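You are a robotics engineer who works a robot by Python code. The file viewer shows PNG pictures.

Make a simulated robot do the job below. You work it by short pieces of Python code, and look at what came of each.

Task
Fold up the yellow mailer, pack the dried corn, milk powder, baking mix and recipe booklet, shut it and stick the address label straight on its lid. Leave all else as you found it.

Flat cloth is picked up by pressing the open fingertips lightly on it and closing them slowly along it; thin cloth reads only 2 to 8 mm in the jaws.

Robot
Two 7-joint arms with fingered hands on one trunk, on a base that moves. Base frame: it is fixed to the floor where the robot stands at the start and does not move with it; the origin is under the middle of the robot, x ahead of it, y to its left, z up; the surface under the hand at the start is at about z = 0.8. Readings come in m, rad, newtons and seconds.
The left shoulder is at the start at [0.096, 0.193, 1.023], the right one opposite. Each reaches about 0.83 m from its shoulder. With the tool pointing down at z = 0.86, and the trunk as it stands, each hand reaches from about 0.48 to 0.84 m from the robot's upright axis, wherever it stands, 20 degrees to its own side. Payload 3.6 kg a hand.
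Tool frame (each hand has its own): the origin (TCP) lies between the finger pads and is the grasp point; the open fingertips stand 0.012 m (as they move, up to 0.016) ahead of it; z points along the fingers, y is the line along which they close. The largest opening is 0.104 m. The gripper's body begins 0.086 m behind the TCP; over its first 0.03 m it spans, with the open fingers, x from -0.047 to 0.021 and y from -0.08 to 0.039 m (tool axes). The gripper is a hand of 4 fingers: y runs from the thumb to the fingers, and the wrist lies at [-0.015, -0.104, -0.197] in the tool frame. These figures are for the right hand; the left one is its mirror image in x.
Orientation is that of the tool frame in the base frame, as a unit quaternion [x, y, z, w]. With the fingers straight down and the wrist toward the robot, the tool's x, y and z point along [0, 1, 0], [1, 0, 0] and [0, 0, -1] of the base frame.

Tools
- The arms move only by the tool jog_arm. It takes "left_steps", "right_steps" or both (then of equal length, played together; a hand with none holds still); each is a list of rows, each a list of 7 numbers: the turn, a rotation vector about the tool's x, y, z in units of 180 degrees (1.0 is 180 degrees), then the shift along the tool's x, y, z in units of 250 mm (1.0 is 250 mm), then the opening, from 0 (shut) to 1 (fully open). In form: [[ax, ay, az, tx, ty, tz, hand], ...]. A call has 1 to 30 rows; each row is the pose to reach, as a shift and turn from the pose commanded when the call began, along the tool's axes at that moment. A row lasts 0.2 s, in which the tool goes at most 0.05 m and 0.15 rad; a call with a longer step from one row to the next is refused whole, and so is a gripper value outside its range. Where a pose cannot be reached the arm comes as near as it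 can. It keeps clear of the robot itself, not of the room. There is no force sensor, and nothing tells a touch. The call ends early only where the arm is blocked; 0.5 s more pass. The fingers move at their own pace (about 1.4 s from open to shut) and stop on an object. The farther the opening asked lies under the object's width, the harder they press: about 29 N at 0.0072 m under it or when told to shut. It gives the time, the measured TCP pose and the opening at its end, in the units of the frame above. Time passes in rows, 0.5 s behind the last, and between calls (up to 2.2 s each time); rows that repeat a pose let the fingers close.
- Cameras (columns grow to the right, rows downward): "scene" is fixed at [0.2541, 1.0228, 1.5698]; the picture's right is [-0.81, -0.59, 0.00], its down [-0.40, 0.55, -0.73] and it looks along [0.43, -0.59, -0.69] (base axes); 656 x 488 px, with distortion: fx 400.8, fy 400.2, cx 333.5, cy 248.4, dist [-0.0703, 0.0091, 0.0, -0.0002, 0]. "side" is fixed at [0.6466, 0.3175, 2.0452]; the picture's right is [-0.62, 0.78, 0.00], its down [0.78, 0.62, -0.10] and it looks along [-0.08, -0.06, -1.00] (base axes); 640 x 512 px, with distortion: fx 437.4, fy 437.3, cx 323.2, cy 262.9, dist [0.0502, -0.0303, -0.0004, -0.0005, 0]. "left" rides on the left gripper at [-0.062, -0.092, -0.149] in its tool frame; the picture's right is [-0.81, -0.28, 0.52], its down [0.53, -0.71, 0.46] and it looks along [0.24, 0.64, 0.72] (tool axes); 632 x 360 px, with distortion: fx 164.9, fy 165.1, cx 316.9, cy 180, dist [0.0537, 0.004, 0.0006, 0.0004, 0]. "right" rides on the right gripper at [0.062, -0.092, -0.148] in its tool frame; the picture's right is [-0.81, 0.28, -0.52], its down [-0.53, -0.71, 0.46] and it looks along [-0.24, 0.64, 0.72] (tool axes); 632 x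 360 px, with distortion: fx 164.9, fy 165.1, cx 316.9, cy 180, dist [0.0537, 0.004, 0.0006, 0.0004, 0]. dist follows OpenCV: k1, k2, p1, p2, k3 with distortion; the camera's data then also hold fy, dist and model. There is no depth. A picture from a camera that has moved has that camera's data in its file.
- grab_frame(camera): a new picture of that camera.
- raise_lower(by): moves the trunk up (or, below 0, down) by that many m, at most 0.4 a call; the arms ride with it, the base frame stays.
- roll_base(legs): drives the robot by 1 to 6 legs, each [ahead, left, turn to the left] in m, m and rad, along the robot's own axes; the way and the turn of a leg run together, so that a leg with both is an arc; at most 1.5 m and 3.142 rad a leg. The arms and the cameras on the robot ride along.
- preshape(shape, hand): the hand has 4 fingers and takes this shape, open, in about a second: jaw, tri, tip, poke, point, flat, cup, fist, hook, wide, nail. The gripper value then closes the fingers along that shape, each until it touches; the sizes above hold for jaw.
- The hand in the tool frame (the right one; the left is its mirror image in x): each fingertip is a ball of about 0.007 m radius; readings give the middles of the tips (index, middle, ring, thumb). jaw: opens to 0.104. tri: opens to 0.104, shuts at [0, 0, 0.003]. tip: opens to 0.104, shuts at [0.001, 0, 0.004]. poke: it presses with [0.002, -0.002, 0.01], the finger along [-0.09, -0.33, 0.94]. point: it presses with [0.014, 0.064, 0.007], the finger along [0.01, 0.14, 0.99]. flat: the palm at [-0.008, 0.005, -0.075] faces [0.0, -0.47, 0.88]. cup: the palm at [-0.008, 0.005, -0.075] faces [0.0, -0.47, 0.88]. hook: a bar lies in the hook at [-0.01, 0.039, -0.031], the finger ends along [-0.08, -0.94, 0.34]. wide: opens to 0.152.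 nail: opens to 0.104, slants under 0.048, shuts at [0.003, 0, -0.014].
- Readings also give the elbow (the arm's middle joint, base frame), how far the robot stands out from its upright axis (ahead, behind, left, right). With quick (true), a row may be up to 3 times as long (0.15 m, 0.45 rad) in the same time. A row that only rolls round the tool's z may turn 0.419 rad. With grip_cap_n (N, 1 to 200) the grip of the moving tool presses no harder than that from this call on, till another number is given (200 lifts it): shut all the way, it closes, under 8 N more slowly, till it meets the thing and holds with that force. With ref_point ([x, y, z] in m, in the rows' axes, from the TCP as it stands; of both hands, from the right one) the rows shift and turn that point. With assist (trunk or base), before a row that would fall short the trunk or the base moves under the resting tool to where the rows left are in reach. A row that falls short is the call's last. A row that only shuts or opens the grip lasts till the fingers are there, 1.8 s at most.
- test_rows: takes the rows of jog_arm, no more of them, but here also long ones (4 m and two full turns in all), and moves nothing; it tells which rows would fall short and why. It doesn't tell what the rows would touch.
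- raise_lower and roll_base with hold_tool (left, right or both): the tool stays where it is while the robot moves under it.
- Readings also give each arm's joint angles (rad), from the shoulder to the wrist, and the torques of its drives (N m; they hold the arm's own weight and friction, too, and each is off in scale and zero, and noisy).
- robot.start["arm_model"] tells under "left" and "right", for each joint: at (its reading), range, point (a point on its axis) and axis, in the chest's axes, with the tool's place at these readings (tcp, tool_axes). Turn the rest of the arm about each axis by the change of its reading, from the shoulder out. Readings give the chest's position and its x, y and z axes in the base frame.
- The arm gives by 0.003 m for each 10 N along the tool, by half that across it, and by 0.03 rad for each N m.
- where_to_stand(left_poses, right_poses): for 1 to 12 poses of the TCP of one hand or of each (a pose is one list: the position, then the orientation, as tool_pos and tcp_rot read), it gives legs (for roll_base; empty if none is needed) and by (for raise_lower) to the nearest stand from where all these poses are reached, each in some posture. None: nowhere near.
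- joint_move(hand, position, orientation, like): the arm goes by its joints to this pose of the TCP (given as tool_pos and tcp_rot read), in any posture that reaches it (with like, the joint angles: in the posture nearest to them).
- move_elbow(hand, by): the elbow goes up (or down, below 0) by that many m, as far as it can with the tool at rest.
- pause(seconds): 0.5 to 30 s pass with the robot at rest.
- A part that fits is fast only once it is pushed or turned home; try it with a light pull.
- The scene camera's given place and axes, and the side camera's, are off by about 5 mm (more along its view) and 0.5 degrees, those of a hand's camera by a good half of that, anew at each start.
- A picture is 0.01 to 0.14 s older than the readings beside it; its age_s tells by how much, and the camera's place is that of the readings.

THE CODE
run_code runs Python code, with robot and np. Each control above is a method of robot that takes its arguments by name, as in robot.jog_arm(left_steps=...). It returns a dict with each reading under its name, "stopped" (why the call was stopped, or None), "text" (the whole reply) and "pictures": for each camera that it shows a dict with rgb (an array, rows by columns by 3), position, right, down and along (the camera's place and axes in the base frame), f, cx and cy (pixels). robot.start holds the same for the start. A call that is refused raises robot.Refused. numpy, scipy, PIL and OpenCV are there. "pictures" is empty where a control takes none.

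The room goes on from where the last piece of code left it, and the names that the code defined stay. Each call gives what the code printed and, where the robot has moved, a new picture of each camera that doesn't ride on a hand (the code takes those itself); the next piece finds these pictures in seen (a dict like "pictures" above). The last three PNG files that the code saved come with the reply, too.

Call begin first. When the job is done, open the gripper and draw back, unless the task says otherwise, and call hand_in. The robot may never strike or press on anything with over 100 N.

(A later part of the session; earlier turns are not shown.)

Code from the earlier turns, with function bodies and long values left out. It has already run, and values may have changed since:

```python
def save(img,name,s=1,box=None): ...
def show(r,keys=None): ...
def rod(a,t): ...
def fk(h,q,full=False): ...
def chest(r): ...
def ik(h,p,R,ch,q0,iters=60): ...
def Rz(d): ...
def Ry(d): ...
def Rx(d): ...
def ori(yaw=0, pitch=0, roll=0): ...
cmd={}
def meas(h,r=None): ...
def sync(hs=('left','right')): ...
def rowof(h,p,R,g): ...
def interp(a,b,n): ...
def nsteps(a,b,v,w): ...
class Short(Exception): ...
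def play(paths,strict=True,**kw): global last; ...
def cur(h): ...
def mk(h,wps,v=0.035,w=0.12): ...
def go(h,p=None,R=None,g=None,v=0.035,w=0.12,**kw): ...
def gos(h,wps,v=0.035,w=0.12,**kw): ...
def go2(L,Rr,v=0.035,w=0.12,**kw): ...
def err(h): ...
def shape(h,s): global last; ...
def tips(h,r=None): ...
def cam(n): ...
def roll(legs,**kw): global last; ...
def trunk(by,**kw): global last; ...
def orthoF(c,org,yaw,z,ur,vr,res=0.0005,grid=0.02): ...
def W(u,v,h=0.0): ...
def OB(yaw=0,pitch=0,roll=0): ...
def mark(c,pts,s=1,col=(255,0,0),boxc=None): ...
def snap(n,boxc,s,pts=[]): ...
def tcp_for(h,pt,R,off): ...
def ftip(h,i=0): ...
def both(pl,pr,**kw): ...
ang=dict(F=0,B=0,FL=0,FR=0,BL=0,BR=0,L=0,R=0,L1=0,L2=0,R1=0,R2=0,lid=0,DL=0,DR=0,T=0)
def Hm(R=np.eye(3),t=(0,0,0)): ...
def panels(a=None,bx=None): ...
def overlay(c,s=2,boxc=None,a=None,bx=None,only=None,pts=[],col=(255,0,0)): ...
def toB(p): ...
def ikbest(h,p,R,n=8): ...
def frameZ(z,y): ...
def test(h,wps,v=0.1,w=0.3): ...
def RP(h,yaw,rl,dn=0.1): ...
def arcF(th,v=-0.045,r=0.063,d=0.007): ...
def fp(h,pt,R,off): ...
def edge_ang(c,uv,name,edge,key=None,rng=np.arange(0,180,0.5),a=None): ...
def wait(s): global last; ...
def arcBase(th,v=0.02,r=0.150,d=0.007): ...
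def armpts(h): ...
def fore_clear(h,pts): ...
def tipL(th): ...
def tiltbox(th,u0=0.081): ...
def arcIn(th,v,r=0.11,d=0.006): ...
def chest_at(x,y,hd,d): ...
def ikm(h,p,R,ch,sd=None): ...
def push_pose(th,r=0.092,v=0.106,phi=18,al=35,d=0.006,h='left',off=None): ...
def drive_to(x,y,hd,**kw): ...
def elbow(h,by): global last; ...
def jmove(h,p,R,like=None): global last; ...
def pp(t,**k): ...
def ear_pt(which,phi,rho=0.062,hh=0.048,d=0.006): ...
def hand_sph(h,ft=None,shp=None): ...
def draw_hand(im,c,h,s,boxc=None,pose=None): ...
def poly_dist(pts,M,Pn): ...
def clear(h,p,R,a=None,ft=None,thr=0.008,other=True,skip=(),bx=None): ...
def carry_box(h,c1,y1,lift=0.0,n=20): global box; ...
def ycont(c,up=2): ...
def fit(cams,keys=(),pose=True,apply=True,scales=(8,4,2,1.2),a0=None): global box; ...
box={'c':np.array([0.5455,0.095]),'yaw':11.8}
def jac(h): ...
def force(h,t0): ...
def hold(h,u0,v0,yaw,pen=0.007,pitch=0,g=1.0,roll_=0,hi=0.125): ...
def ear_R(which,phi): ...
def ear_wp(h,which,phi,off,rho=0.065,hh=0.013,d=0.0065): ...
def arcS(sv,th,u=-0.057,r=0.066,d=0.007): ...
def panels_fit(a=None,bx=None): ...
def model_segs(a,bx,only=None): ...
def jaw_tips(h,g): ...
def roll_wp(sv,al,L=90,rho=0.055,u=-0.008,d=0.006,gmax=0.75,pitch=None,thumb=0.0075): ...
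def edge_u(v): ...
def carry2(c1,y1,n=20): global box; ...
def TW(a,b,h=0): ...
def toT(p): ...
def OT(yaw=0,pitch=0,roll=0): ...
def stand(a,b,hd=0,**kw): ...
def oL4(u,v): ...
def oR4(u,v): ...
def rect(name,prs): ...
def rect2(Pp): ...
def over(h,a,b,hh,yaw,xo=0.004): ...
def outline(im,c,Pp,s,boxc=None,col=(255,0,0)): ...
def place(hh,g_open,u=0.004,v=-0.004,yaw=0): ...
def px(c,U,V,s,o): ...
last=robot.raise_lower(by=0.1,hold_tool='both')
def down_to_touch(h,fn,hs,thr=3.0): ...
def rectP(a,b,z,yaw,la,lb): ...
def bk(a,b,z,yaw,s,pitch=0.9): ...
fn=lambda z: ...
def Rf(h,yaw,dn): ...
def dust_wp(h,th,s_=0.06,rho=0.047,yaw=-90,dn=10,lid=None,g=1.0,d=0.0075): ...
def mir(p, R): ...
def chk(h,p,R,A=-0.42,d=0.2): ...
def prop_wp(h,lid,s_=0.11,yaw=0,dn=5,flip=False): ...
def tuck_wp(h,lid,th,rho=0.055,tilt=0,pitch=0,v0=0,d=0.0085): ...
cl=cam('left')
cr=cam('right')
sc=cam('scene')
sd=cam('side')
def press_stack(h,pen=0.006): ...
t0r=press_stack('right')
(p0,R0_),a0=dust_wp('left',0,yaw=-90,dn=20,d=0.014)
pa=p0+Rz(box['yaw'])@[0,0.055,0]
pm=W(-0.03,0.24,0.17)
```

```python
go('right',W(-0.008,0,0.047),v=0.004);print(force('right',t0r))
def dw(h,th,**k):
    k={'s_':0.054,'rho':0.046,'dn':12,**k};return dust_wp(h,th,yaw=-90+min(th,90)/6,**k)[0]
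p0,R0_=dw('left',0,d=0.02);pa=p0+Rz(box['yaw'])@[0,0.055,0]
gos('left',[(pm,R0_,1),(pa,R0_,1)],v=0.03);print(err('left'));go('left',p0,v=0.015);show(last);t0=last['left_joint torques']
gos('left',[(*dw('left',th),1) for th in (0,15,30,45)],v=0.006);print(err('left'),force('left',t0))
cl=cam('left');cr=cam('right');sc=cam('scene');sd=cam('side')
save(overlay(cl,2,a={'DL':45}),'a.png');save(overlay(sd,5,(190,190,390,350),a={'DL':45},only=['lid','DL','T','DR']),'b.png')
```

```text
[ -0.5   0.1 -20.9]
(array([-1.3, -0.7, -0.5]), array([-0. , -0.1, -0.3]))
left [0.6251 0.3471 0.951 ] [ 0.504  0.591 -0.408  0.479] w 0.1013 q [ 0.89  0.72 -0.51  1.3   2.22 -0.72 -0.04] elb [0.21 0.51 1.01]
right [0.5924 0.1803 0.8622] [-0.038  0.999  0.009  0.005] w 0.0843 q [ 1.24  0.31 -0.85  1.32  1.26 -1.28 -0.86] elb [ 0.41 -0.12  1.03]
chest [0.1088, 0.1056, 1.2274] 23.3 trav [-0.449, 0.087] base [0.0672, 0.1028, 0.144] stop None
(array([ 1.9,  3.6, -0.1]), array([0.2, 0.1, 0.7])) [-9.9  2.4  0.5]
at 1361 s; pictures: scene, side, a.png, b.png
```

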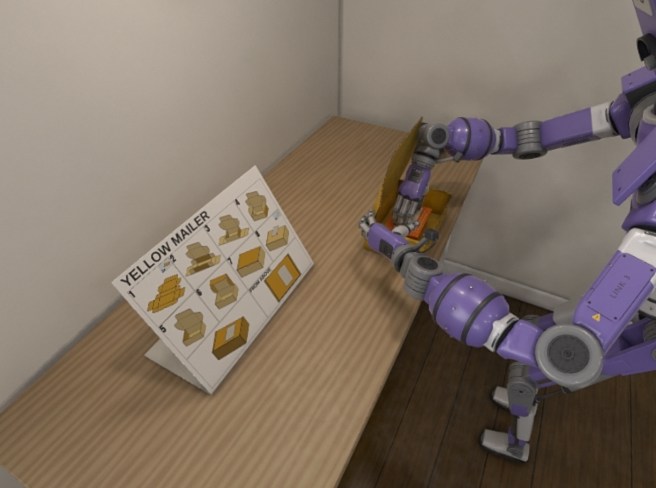

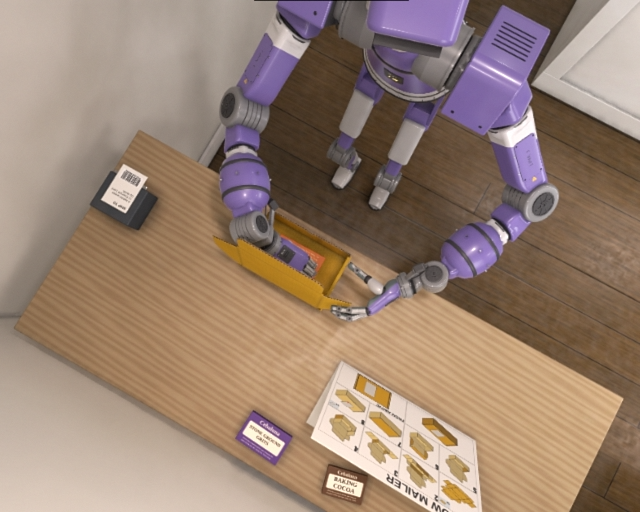

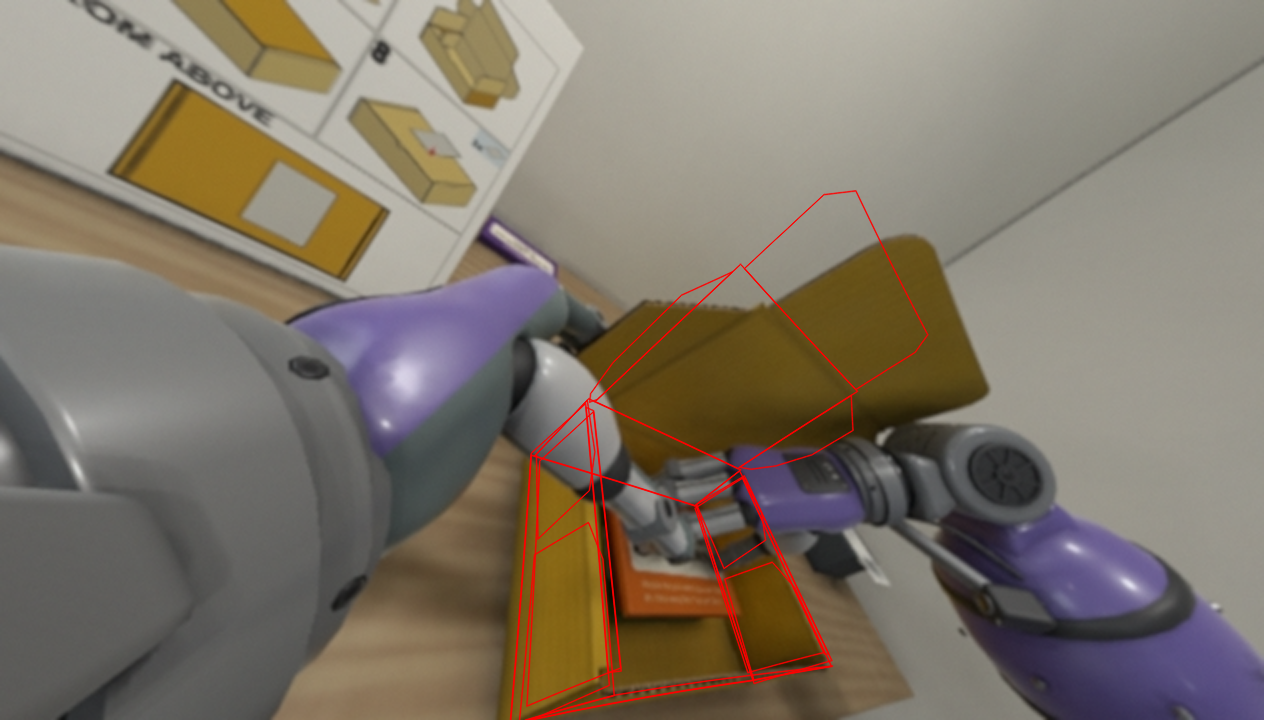

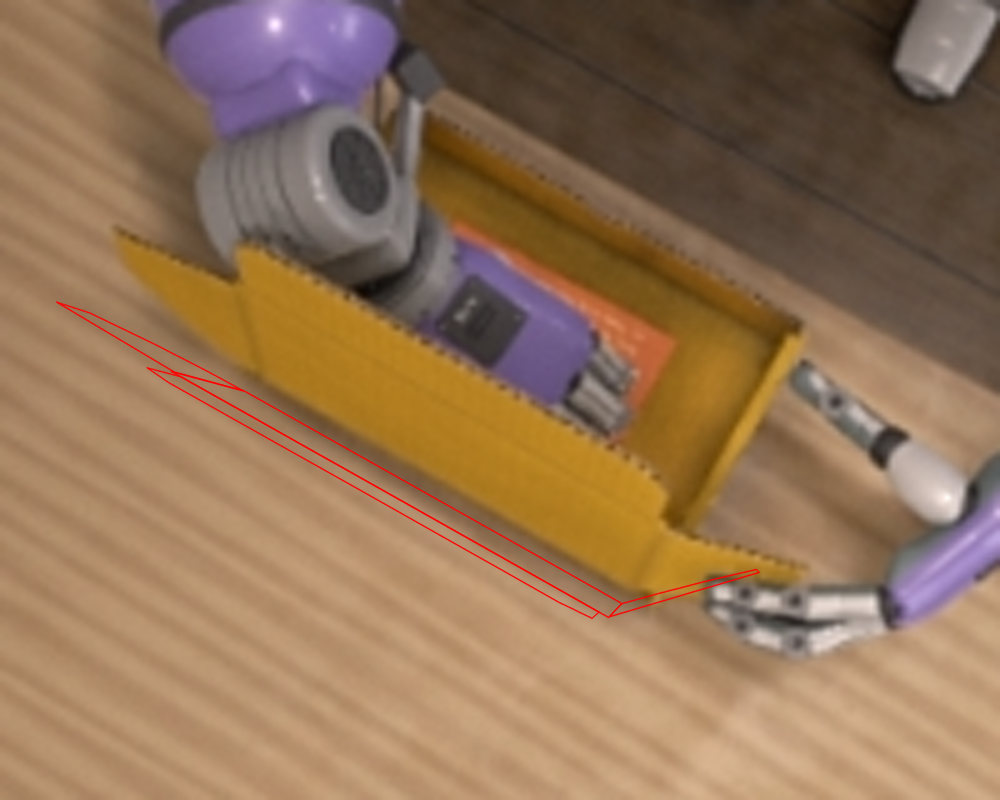

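```python
a,bx=fit([cl,cr,sc,sd],['B','lid','DL','T','DR'],a0={'B':90,'lid':15,'DL':15},apply=False)
save(overlay(cl,2,a=a,bx=bx),'a.png');save(overlay(sd,5,(190,190,390,350),a=a,bx=bx,only=['lid','DL','T','DR','base']),'b.png');save(overlay(cr,2,a=a,bx=bx),'c.png')
print(clear('right',*meas('right'),a=a,bx=bx,thr=0.02),clear('left',*meas('left'),a=a,bx=bx,thr=0.01),np.round(toB(tips('left')),4))
```

```text
fit c [0.6012 0.1845] yaw 8.94 d(u,v)mm [2.  6.8] {'B': 82.2, 'lid': 24.2, 'DL': 25.7, 'T': -3.2, 'DR': 6.8} n [536, 473, 214, 250] rms 0.62
['lid-wrist 6', 'T-wrist -2', 'DR-wrist 11'] ['DL-tip0 -4'] [[ 0.0604  0.1521  0.151 ]
 [ 0.0667  0.157   0.136 ]
 [ 0.0668  0.164   0.1204]
 [-0.0512  0.1402  0.1465]]
at 1361 s; pictures: a.png, b.png, c.png
```

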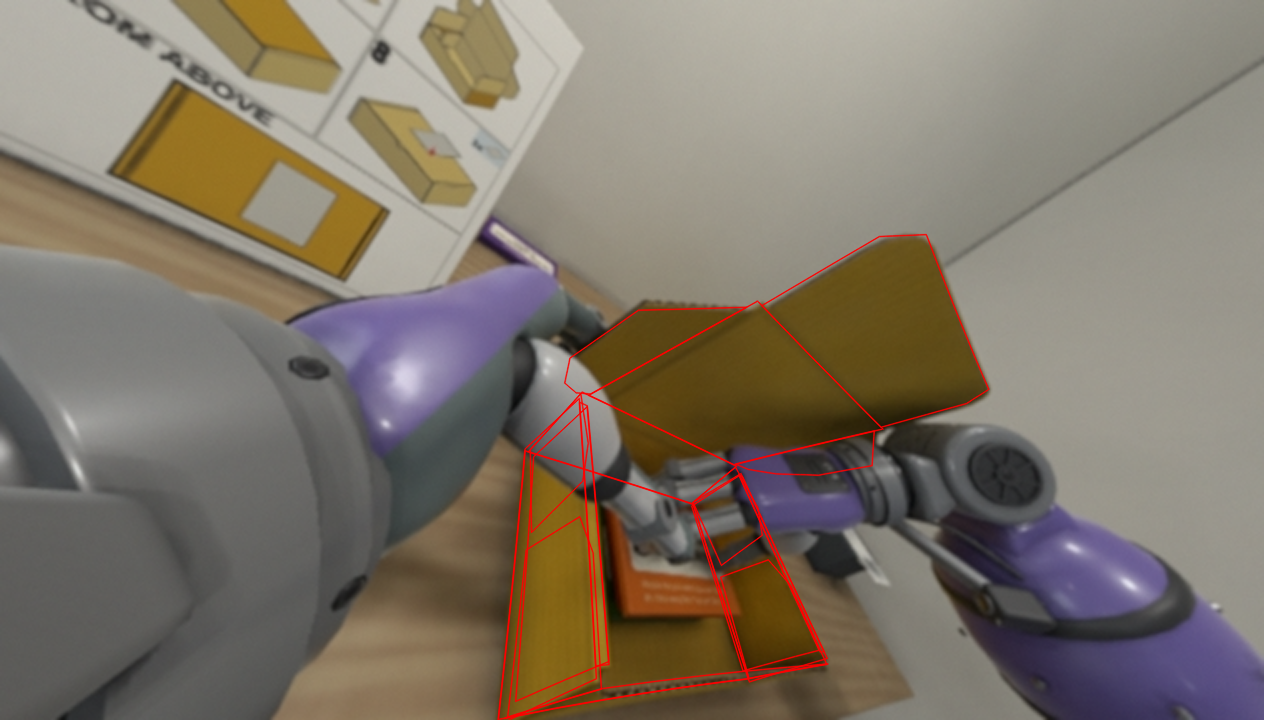

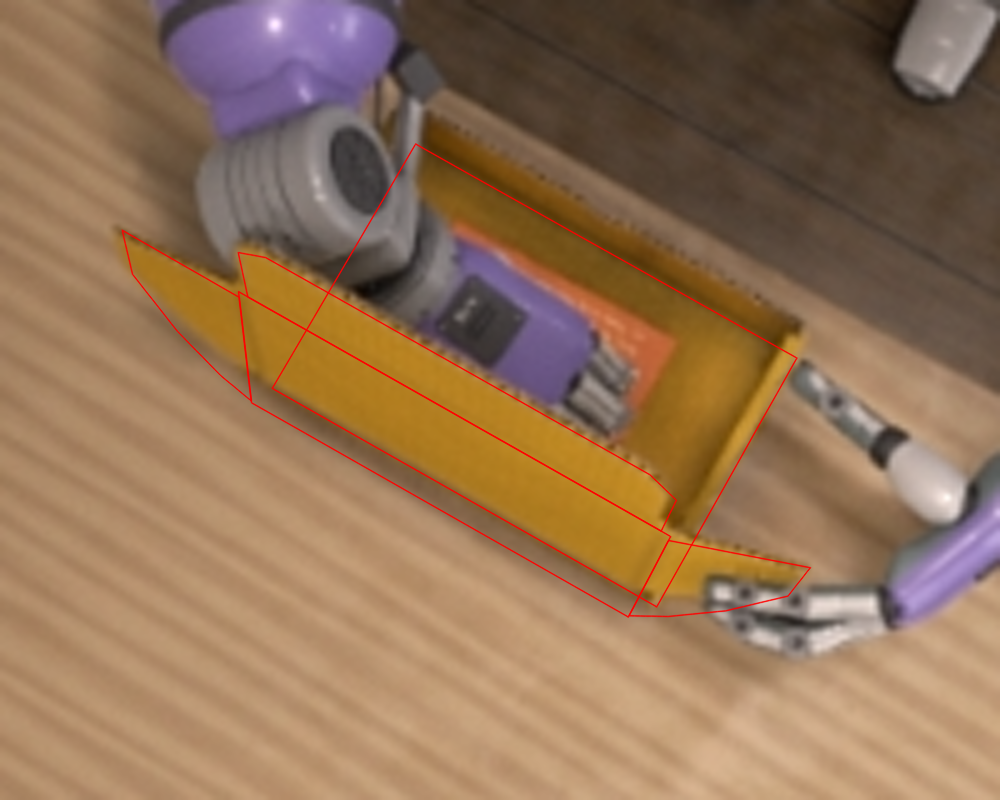

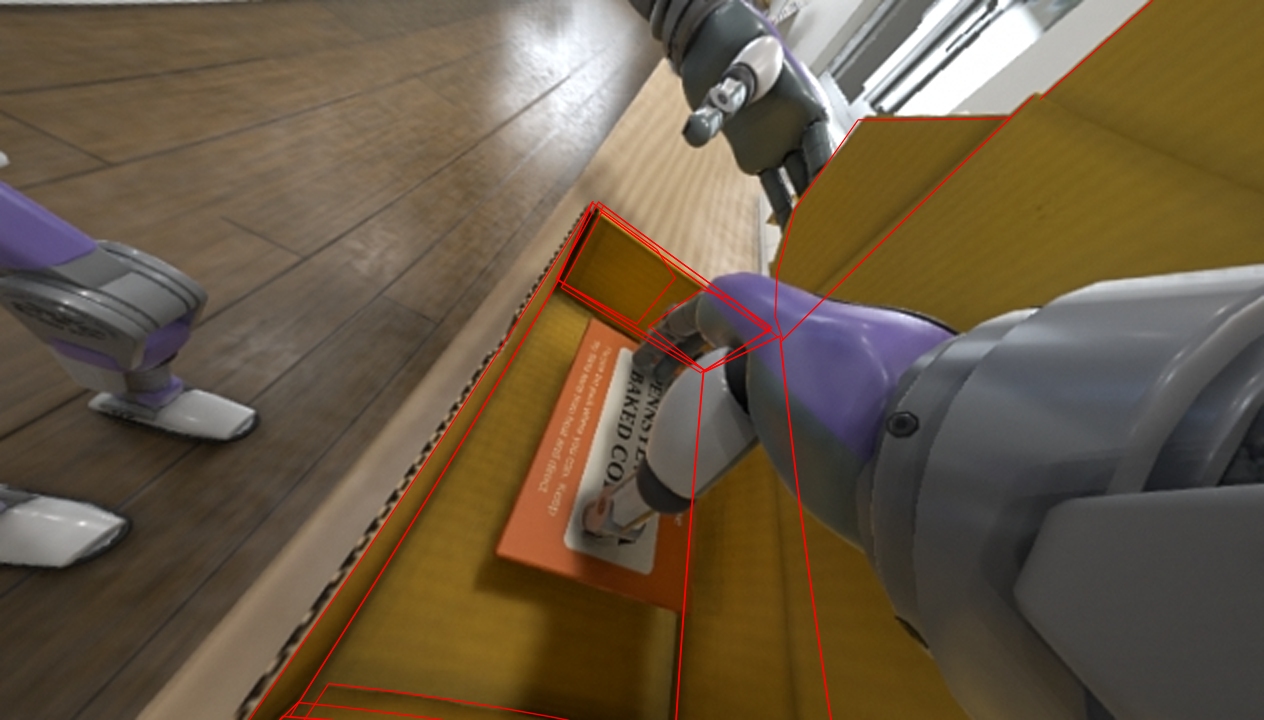

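```python
ang.update(B=88,lid=14)
for th in (45,60,75,90): print(th,np.round(toB(dw('left',th)[0]),3))
print(np.round(toB(cmd['left'][0]),3))
gos('left',[(*dw('left',th),1) for th in (45,60,75)],v=0.006);print(err('left'),force('left',t0))
cl=cam('left');cr=cam('right');sc=cam('scene');sd=cam('side')
a,bx=fit([cl,cr,sc,sd],['lid','DL'],a0={'DL':65},pose=False,apply=False)
save(overlay(cl,2,a=a),'a.png');save(overlay(sd,5,(190,190,390,350),a=a,only=['lid','DL','T','DR','base']),'b.png');save(overlay(cr,2,a=a,bx=bx),'c.png')
```

```text
45 [-0.013  0.147  0.14 ]
60 [-0.021  0.136  0.138]
75 [-0.027  0.123  0.137]
90 [-0.03   0.109  0.136]
[0.006 0.147 0.147]
(array([0.8, 3.8, 0.5]), array([-0.1, -0.4,  0.3])) [-10.3   2.5  -2. ]
fit c [0.6003 0.1774] yaw 9.20 d(u,v)mm [0. 0.] {'lid': 16.7, 'DL': 80.9} n [529, 340, 284, 241] rms 0.76
at 1363 s; pictures: scene, side, a.png, b.png, c.png
```

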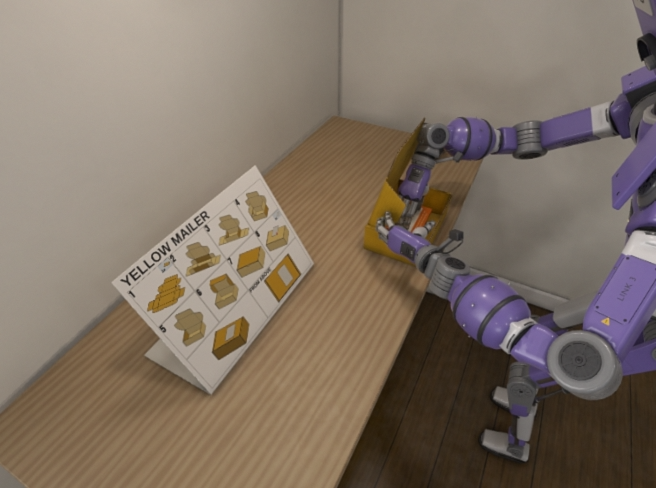

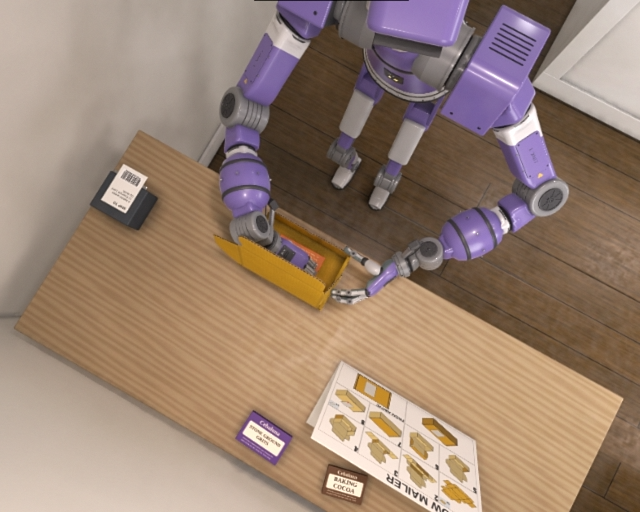

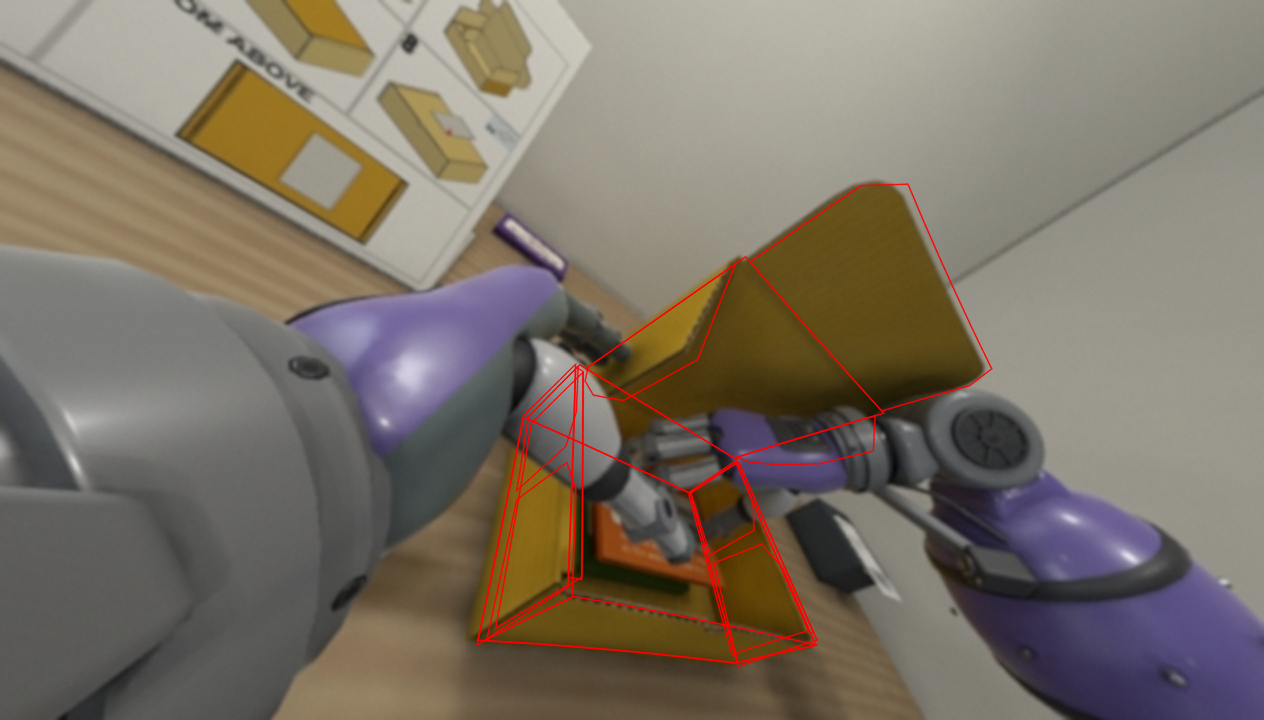

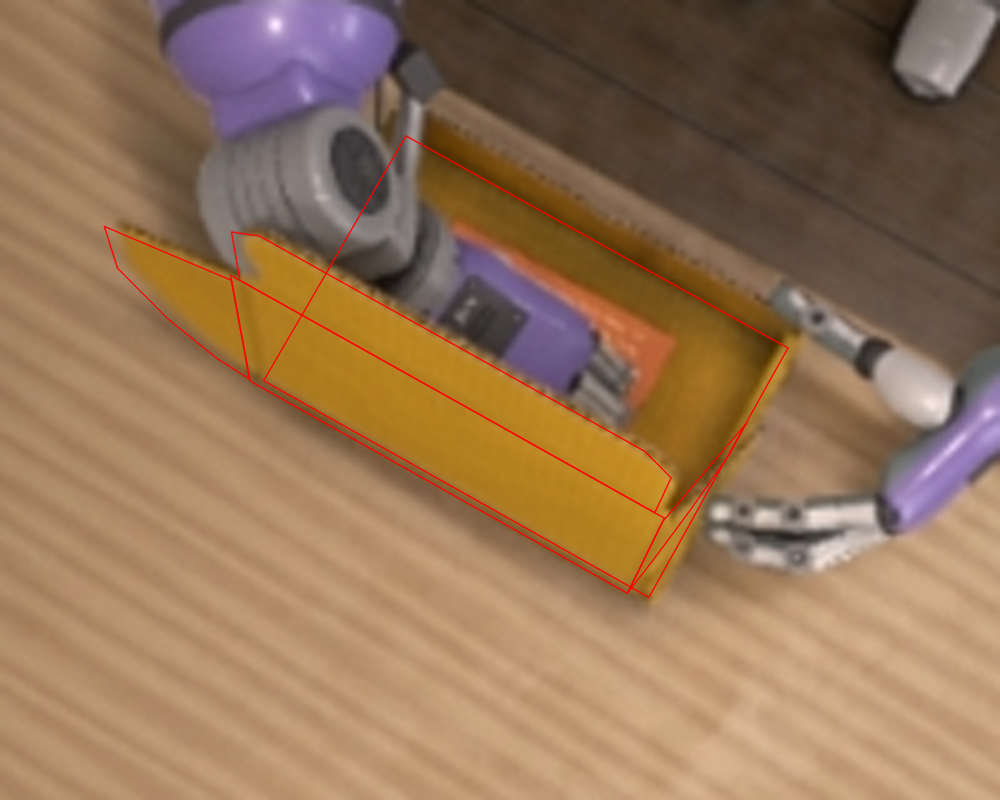

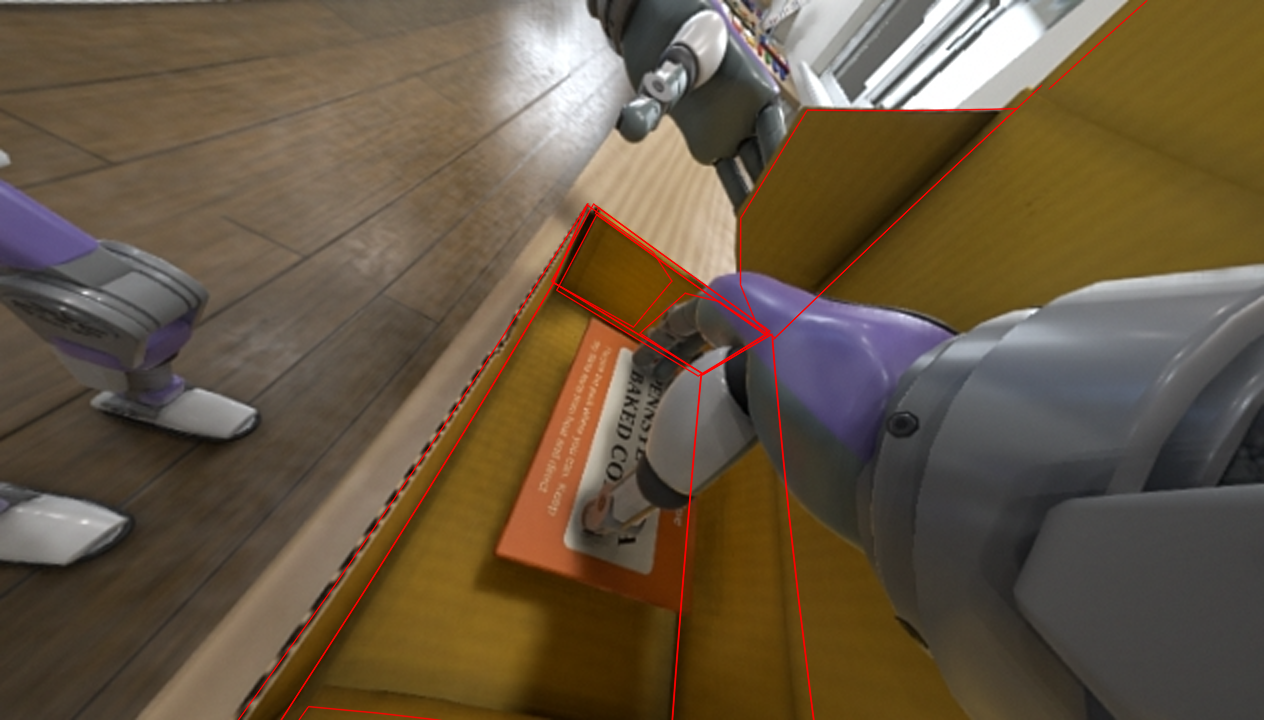

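```python
go('left',*dw('left',86),v=0.005);wait(3)
cl=cam('left');cr=cam('right');sc=cam('scene');sd=cam('side')
a,bx=fit([cl,cr,sc,sd],['lid','DL'],a0={'DL':88},pose=False,apply=False)
save(overlay(cl,3,(220,90,480,330),a=a),'a.png')
p,R=cmd['left'];go('left',p+Rz(box['yaw'])@[0.005,0.06,0],v=0.01)
cl=cam('left');cr=cam('right');sc=cam('scene');sd=cam('side')
a,bx=fit([cl,cr,sc,sd],['lid','DL'],a0={'DL':62,'lid':6},pose=False,apply=False)
save(overlay(cl,2,a=a),'b.png');save(overlay(sd,5,(190,190,390,350),a=a,only=['lid','DL','T','DR','base']),'c.png')
```

```text
fit c [0.6003 0.1774] yaw 9.20 d(u,v)mm [0. 0.] {'lid': 8.9, 'DL': 93.0} n [463, 499, 308, 256] rms 0.71
fit c [0.6003 0.1774] yaw 9.20 d(u,v)mm [0. 0.] {'lid': 7.0, 'DL': 77.9} n [490, 475, 312, 217] rms 0.75
at 1369 s; pictures: scene, side, a.png, b.png, c.png
```

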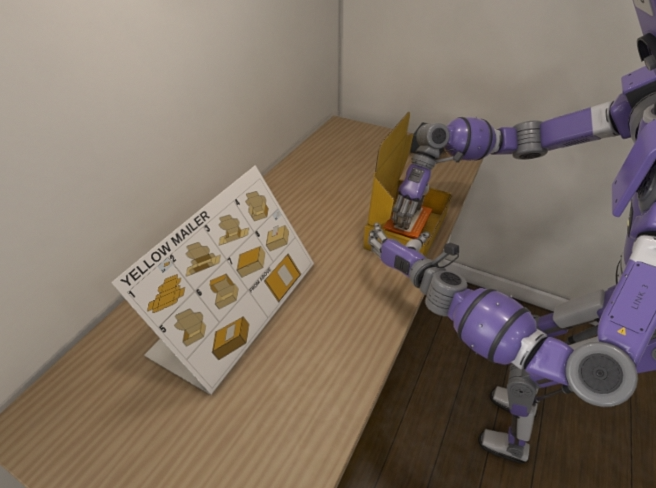

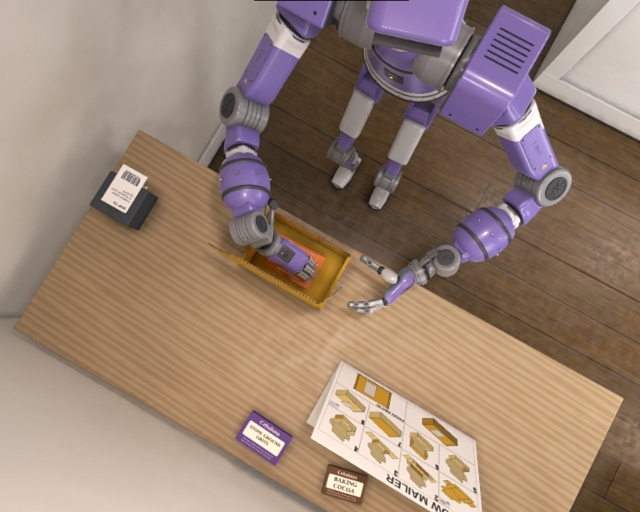

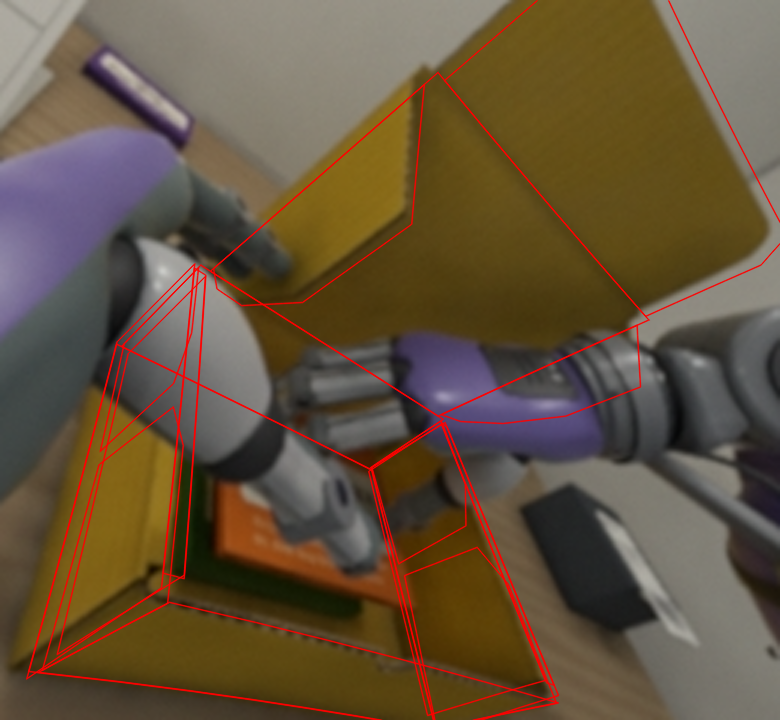

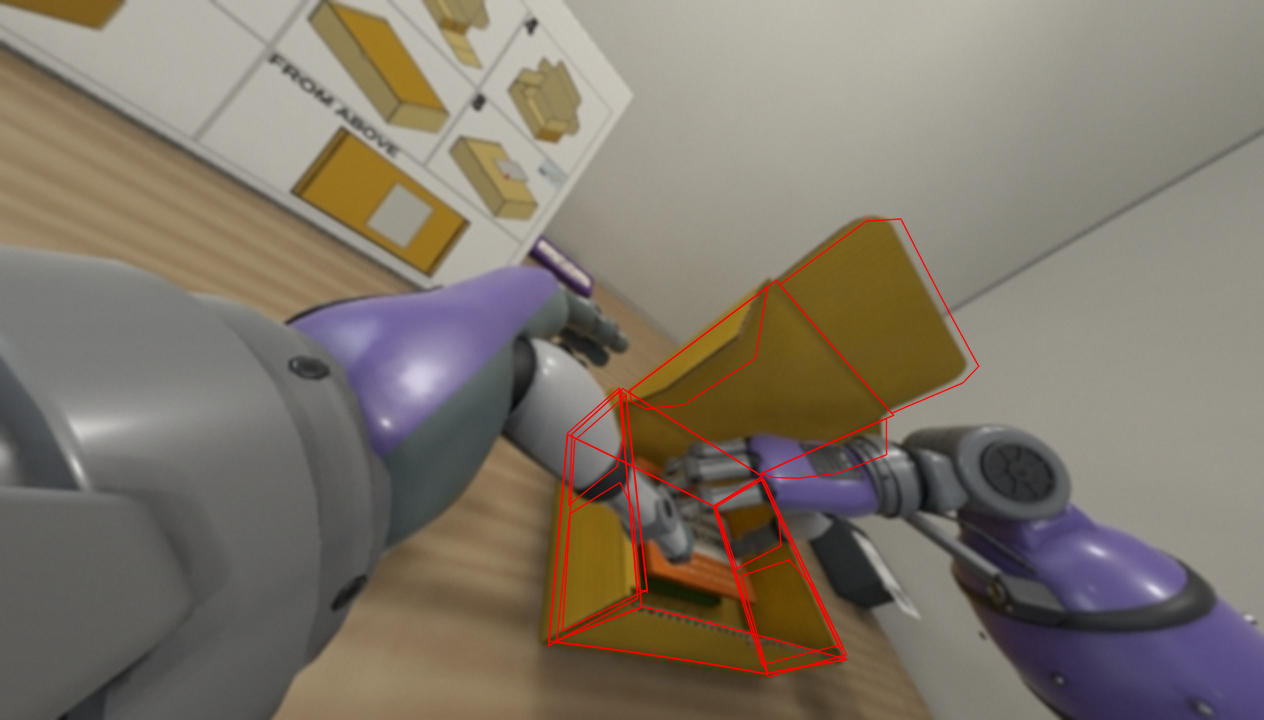

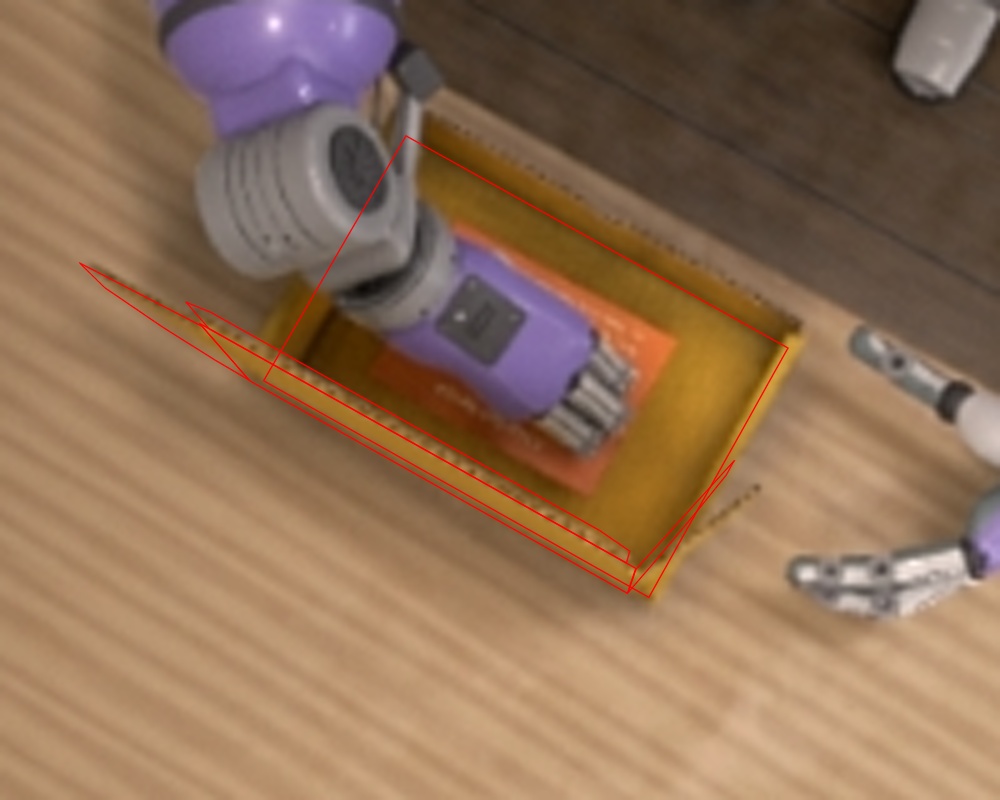

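```python
ang.update(lid=6,DL=64);box['c']=box['c']+(Rz(box['yaw'])@[0,0.003,0])[:2]
go('right',W(-0.008,0,0.075),v=0.008);go('right',W(-0.02,-0.01,0.15),v=0.025);go('right',W(-0.07,-0.22,0.18),OB(70),g=1,v=0.03)
go('left',W(-0.09,0.19,0.19),Rf('left',-80,45),v=0.03)
print(clear('left',W(-0.07,0.05,0.16),OB(-85),thr=0.02),clear('left',W(-0.012,-0.004,0.15),OB(-85),thr=0.02),clear('left',W(-0.012,-0.004,0.05),OB(-85),thr=0.02))
go('left',W(-0.08,0.06,0.17),OB(-85),g=0.8,v=0.03);show(last)
go('left',W(-0.02,-0.004,0.15),v=0.02)
print([clear('left',W(-0.012,-0.004,z),OB(-85),thr=0.015) for z in (0.13,0.11,0.09,0.07,0.05)])
```

```text
[] [] ['DL-wrist 14']
left [0.5115 0.228  0.9759] [0.992 0.124 0.001 0.001] w 0.0831 q [ 1.3   0.66 -0.83  1.87  1.45 -1.4  -0.51] elb [0.29 0.5  1.08]
right [ 0.5645 -0.0459  0.9859] [ 0.091  0.996 -0.002  0.001] w 0.0959 q [ 1.09  0.94 -0.49  1.83  1.56 -1.44 -0.65] elb [ 0.33 -0.3   1.09]
chest [0.1095, 0.1061, 1.2288] 23.2 trav [-0.449, 0.087] base [0.0672, 0.1028, 0.144] stop None
[[], [], [], [], ['DL-wrist 14']]
at 1382 s; pictures: scene, side
```

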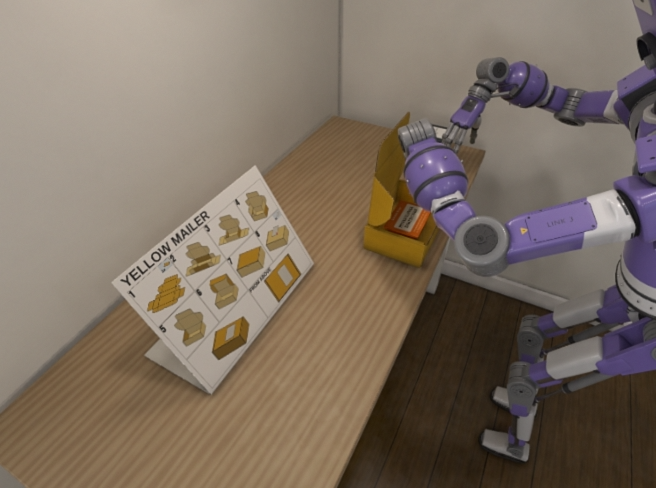

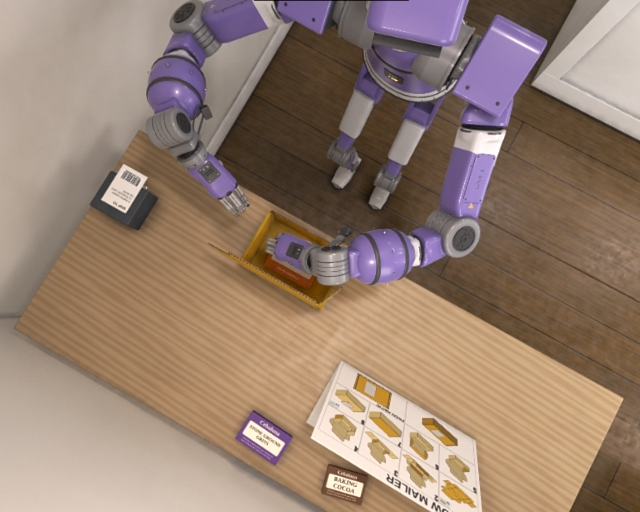

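```python
fn=lambda z:(W(-0.008,-0.003,z),OB(-85))
go('left',*fn(0.066),v=0.02);go('left',*fn(0.063),v=0.004);t0l=last['left_joint torques']
go('left',*fn(0.047),v=0.004);print('press',err('left'),force('left',t0l))
ang.update(lid=5)
p0,R0_=dw('right',0,d=0.02);pa=p0+Rz(box['yaw'])@[0,-0.05,0];pm=W(-0.03,-0.235,0.17)
test('right',[(pm,R0_,1),(pa,R0_,1),(p0,R0_,1)])
gos('right',[(pm,R0_,1),(pa,R0_,1)],v=0.03);print(err('right'),last['right_elbow'])
cr=cam('right');save(overlay(cr,2),'a.png')
```

```text
press (array([ 0.7, -1.8,  9.4]), array([-0.5, -0.3,  0.2])) [ -1.7   2.3 -14.5]
8 every row is in reach
right fingertips at the last pose, as now bent (base frame): [[0.722, 0.041, 0.959], [0.724, 0.039, 0.943], [0.726, 0.033, 0.927], [0.608, 0.019, 0.954]]
(array([-1. , -0.2,  1.4]), array([0. , 0.1, 0.1])) [0.3161, -0.2447, 1.0037]
at 1392 s; pictures: scene, side, a.png
```

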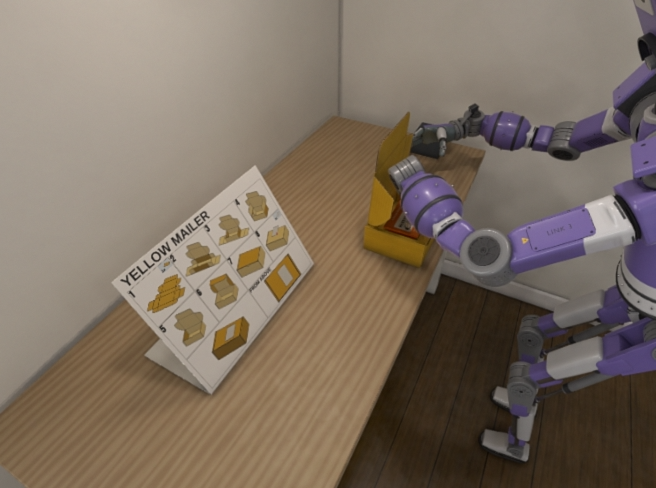

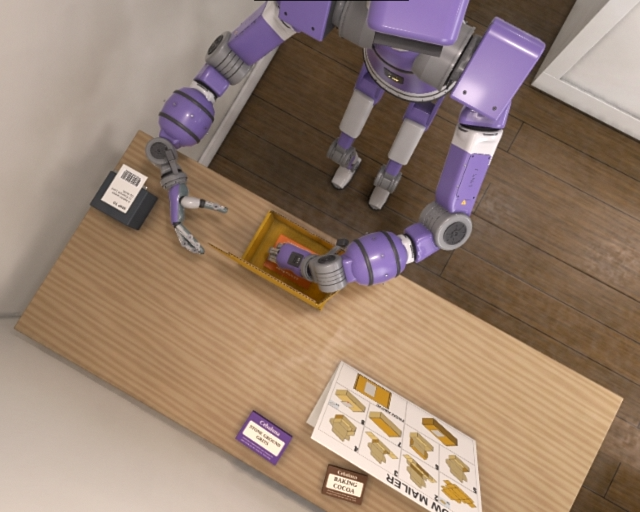

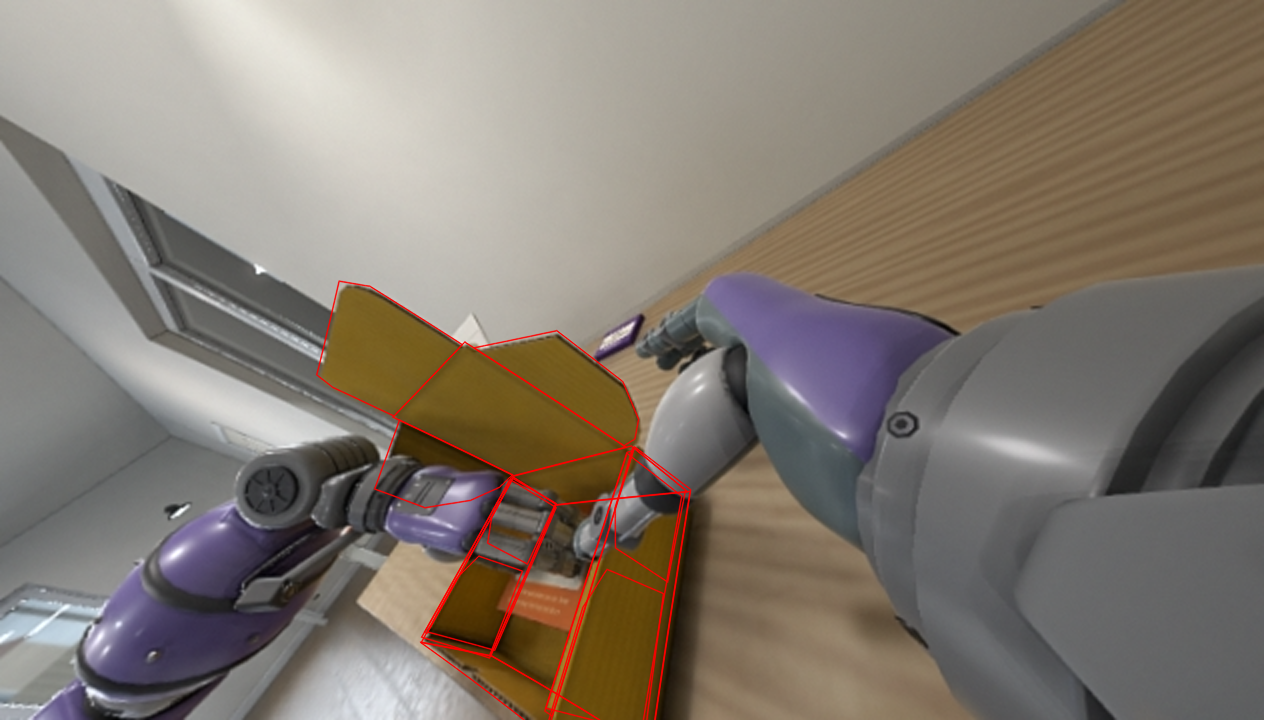

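```python
go('left',*fn(0.045),v=0.004)
go('right',p0,v=0.015);t0=last['right_joint torques']
gos('right',[(*dw('right',th,lid=l),1) for th,l in ((0,5),(15,8),(30,11),(45,13),(60,14),(75,14))],v=0.006);print(err('right'),force('right',t0))
cl=cam('left');cr=cam('right');sc=cam('scene');sd=cam('side')
a,bx=fit([cl,cr,sc,sd],['lid','DR'],a0={'DR':75,'lid':15},pose=False,apply=False)
save(overlay(cr,2,a=a),'a.png');save(overlay(sd,5,(190,190,390,350),a=a,only=['lid','DL','T','DR','base']),'b.png');save(overlay(cl,2,a=a,bx=bx),'c.png')
```

```text
(array([-0.4,  0.3,  1.4]), array([-0.2, -0.2, -0.2])) [-14.5  -4.8  -0.5]
fit c [0.5998 0.1804] yaw 9.20 d(u,v)mm [0. 0.] {'lid': 15.4, 'DR': 75.2} n [341, 646, 252, 231] rms 0.75
at 1400 s; pictures: scene, side, a.png, b.png, c.png
```

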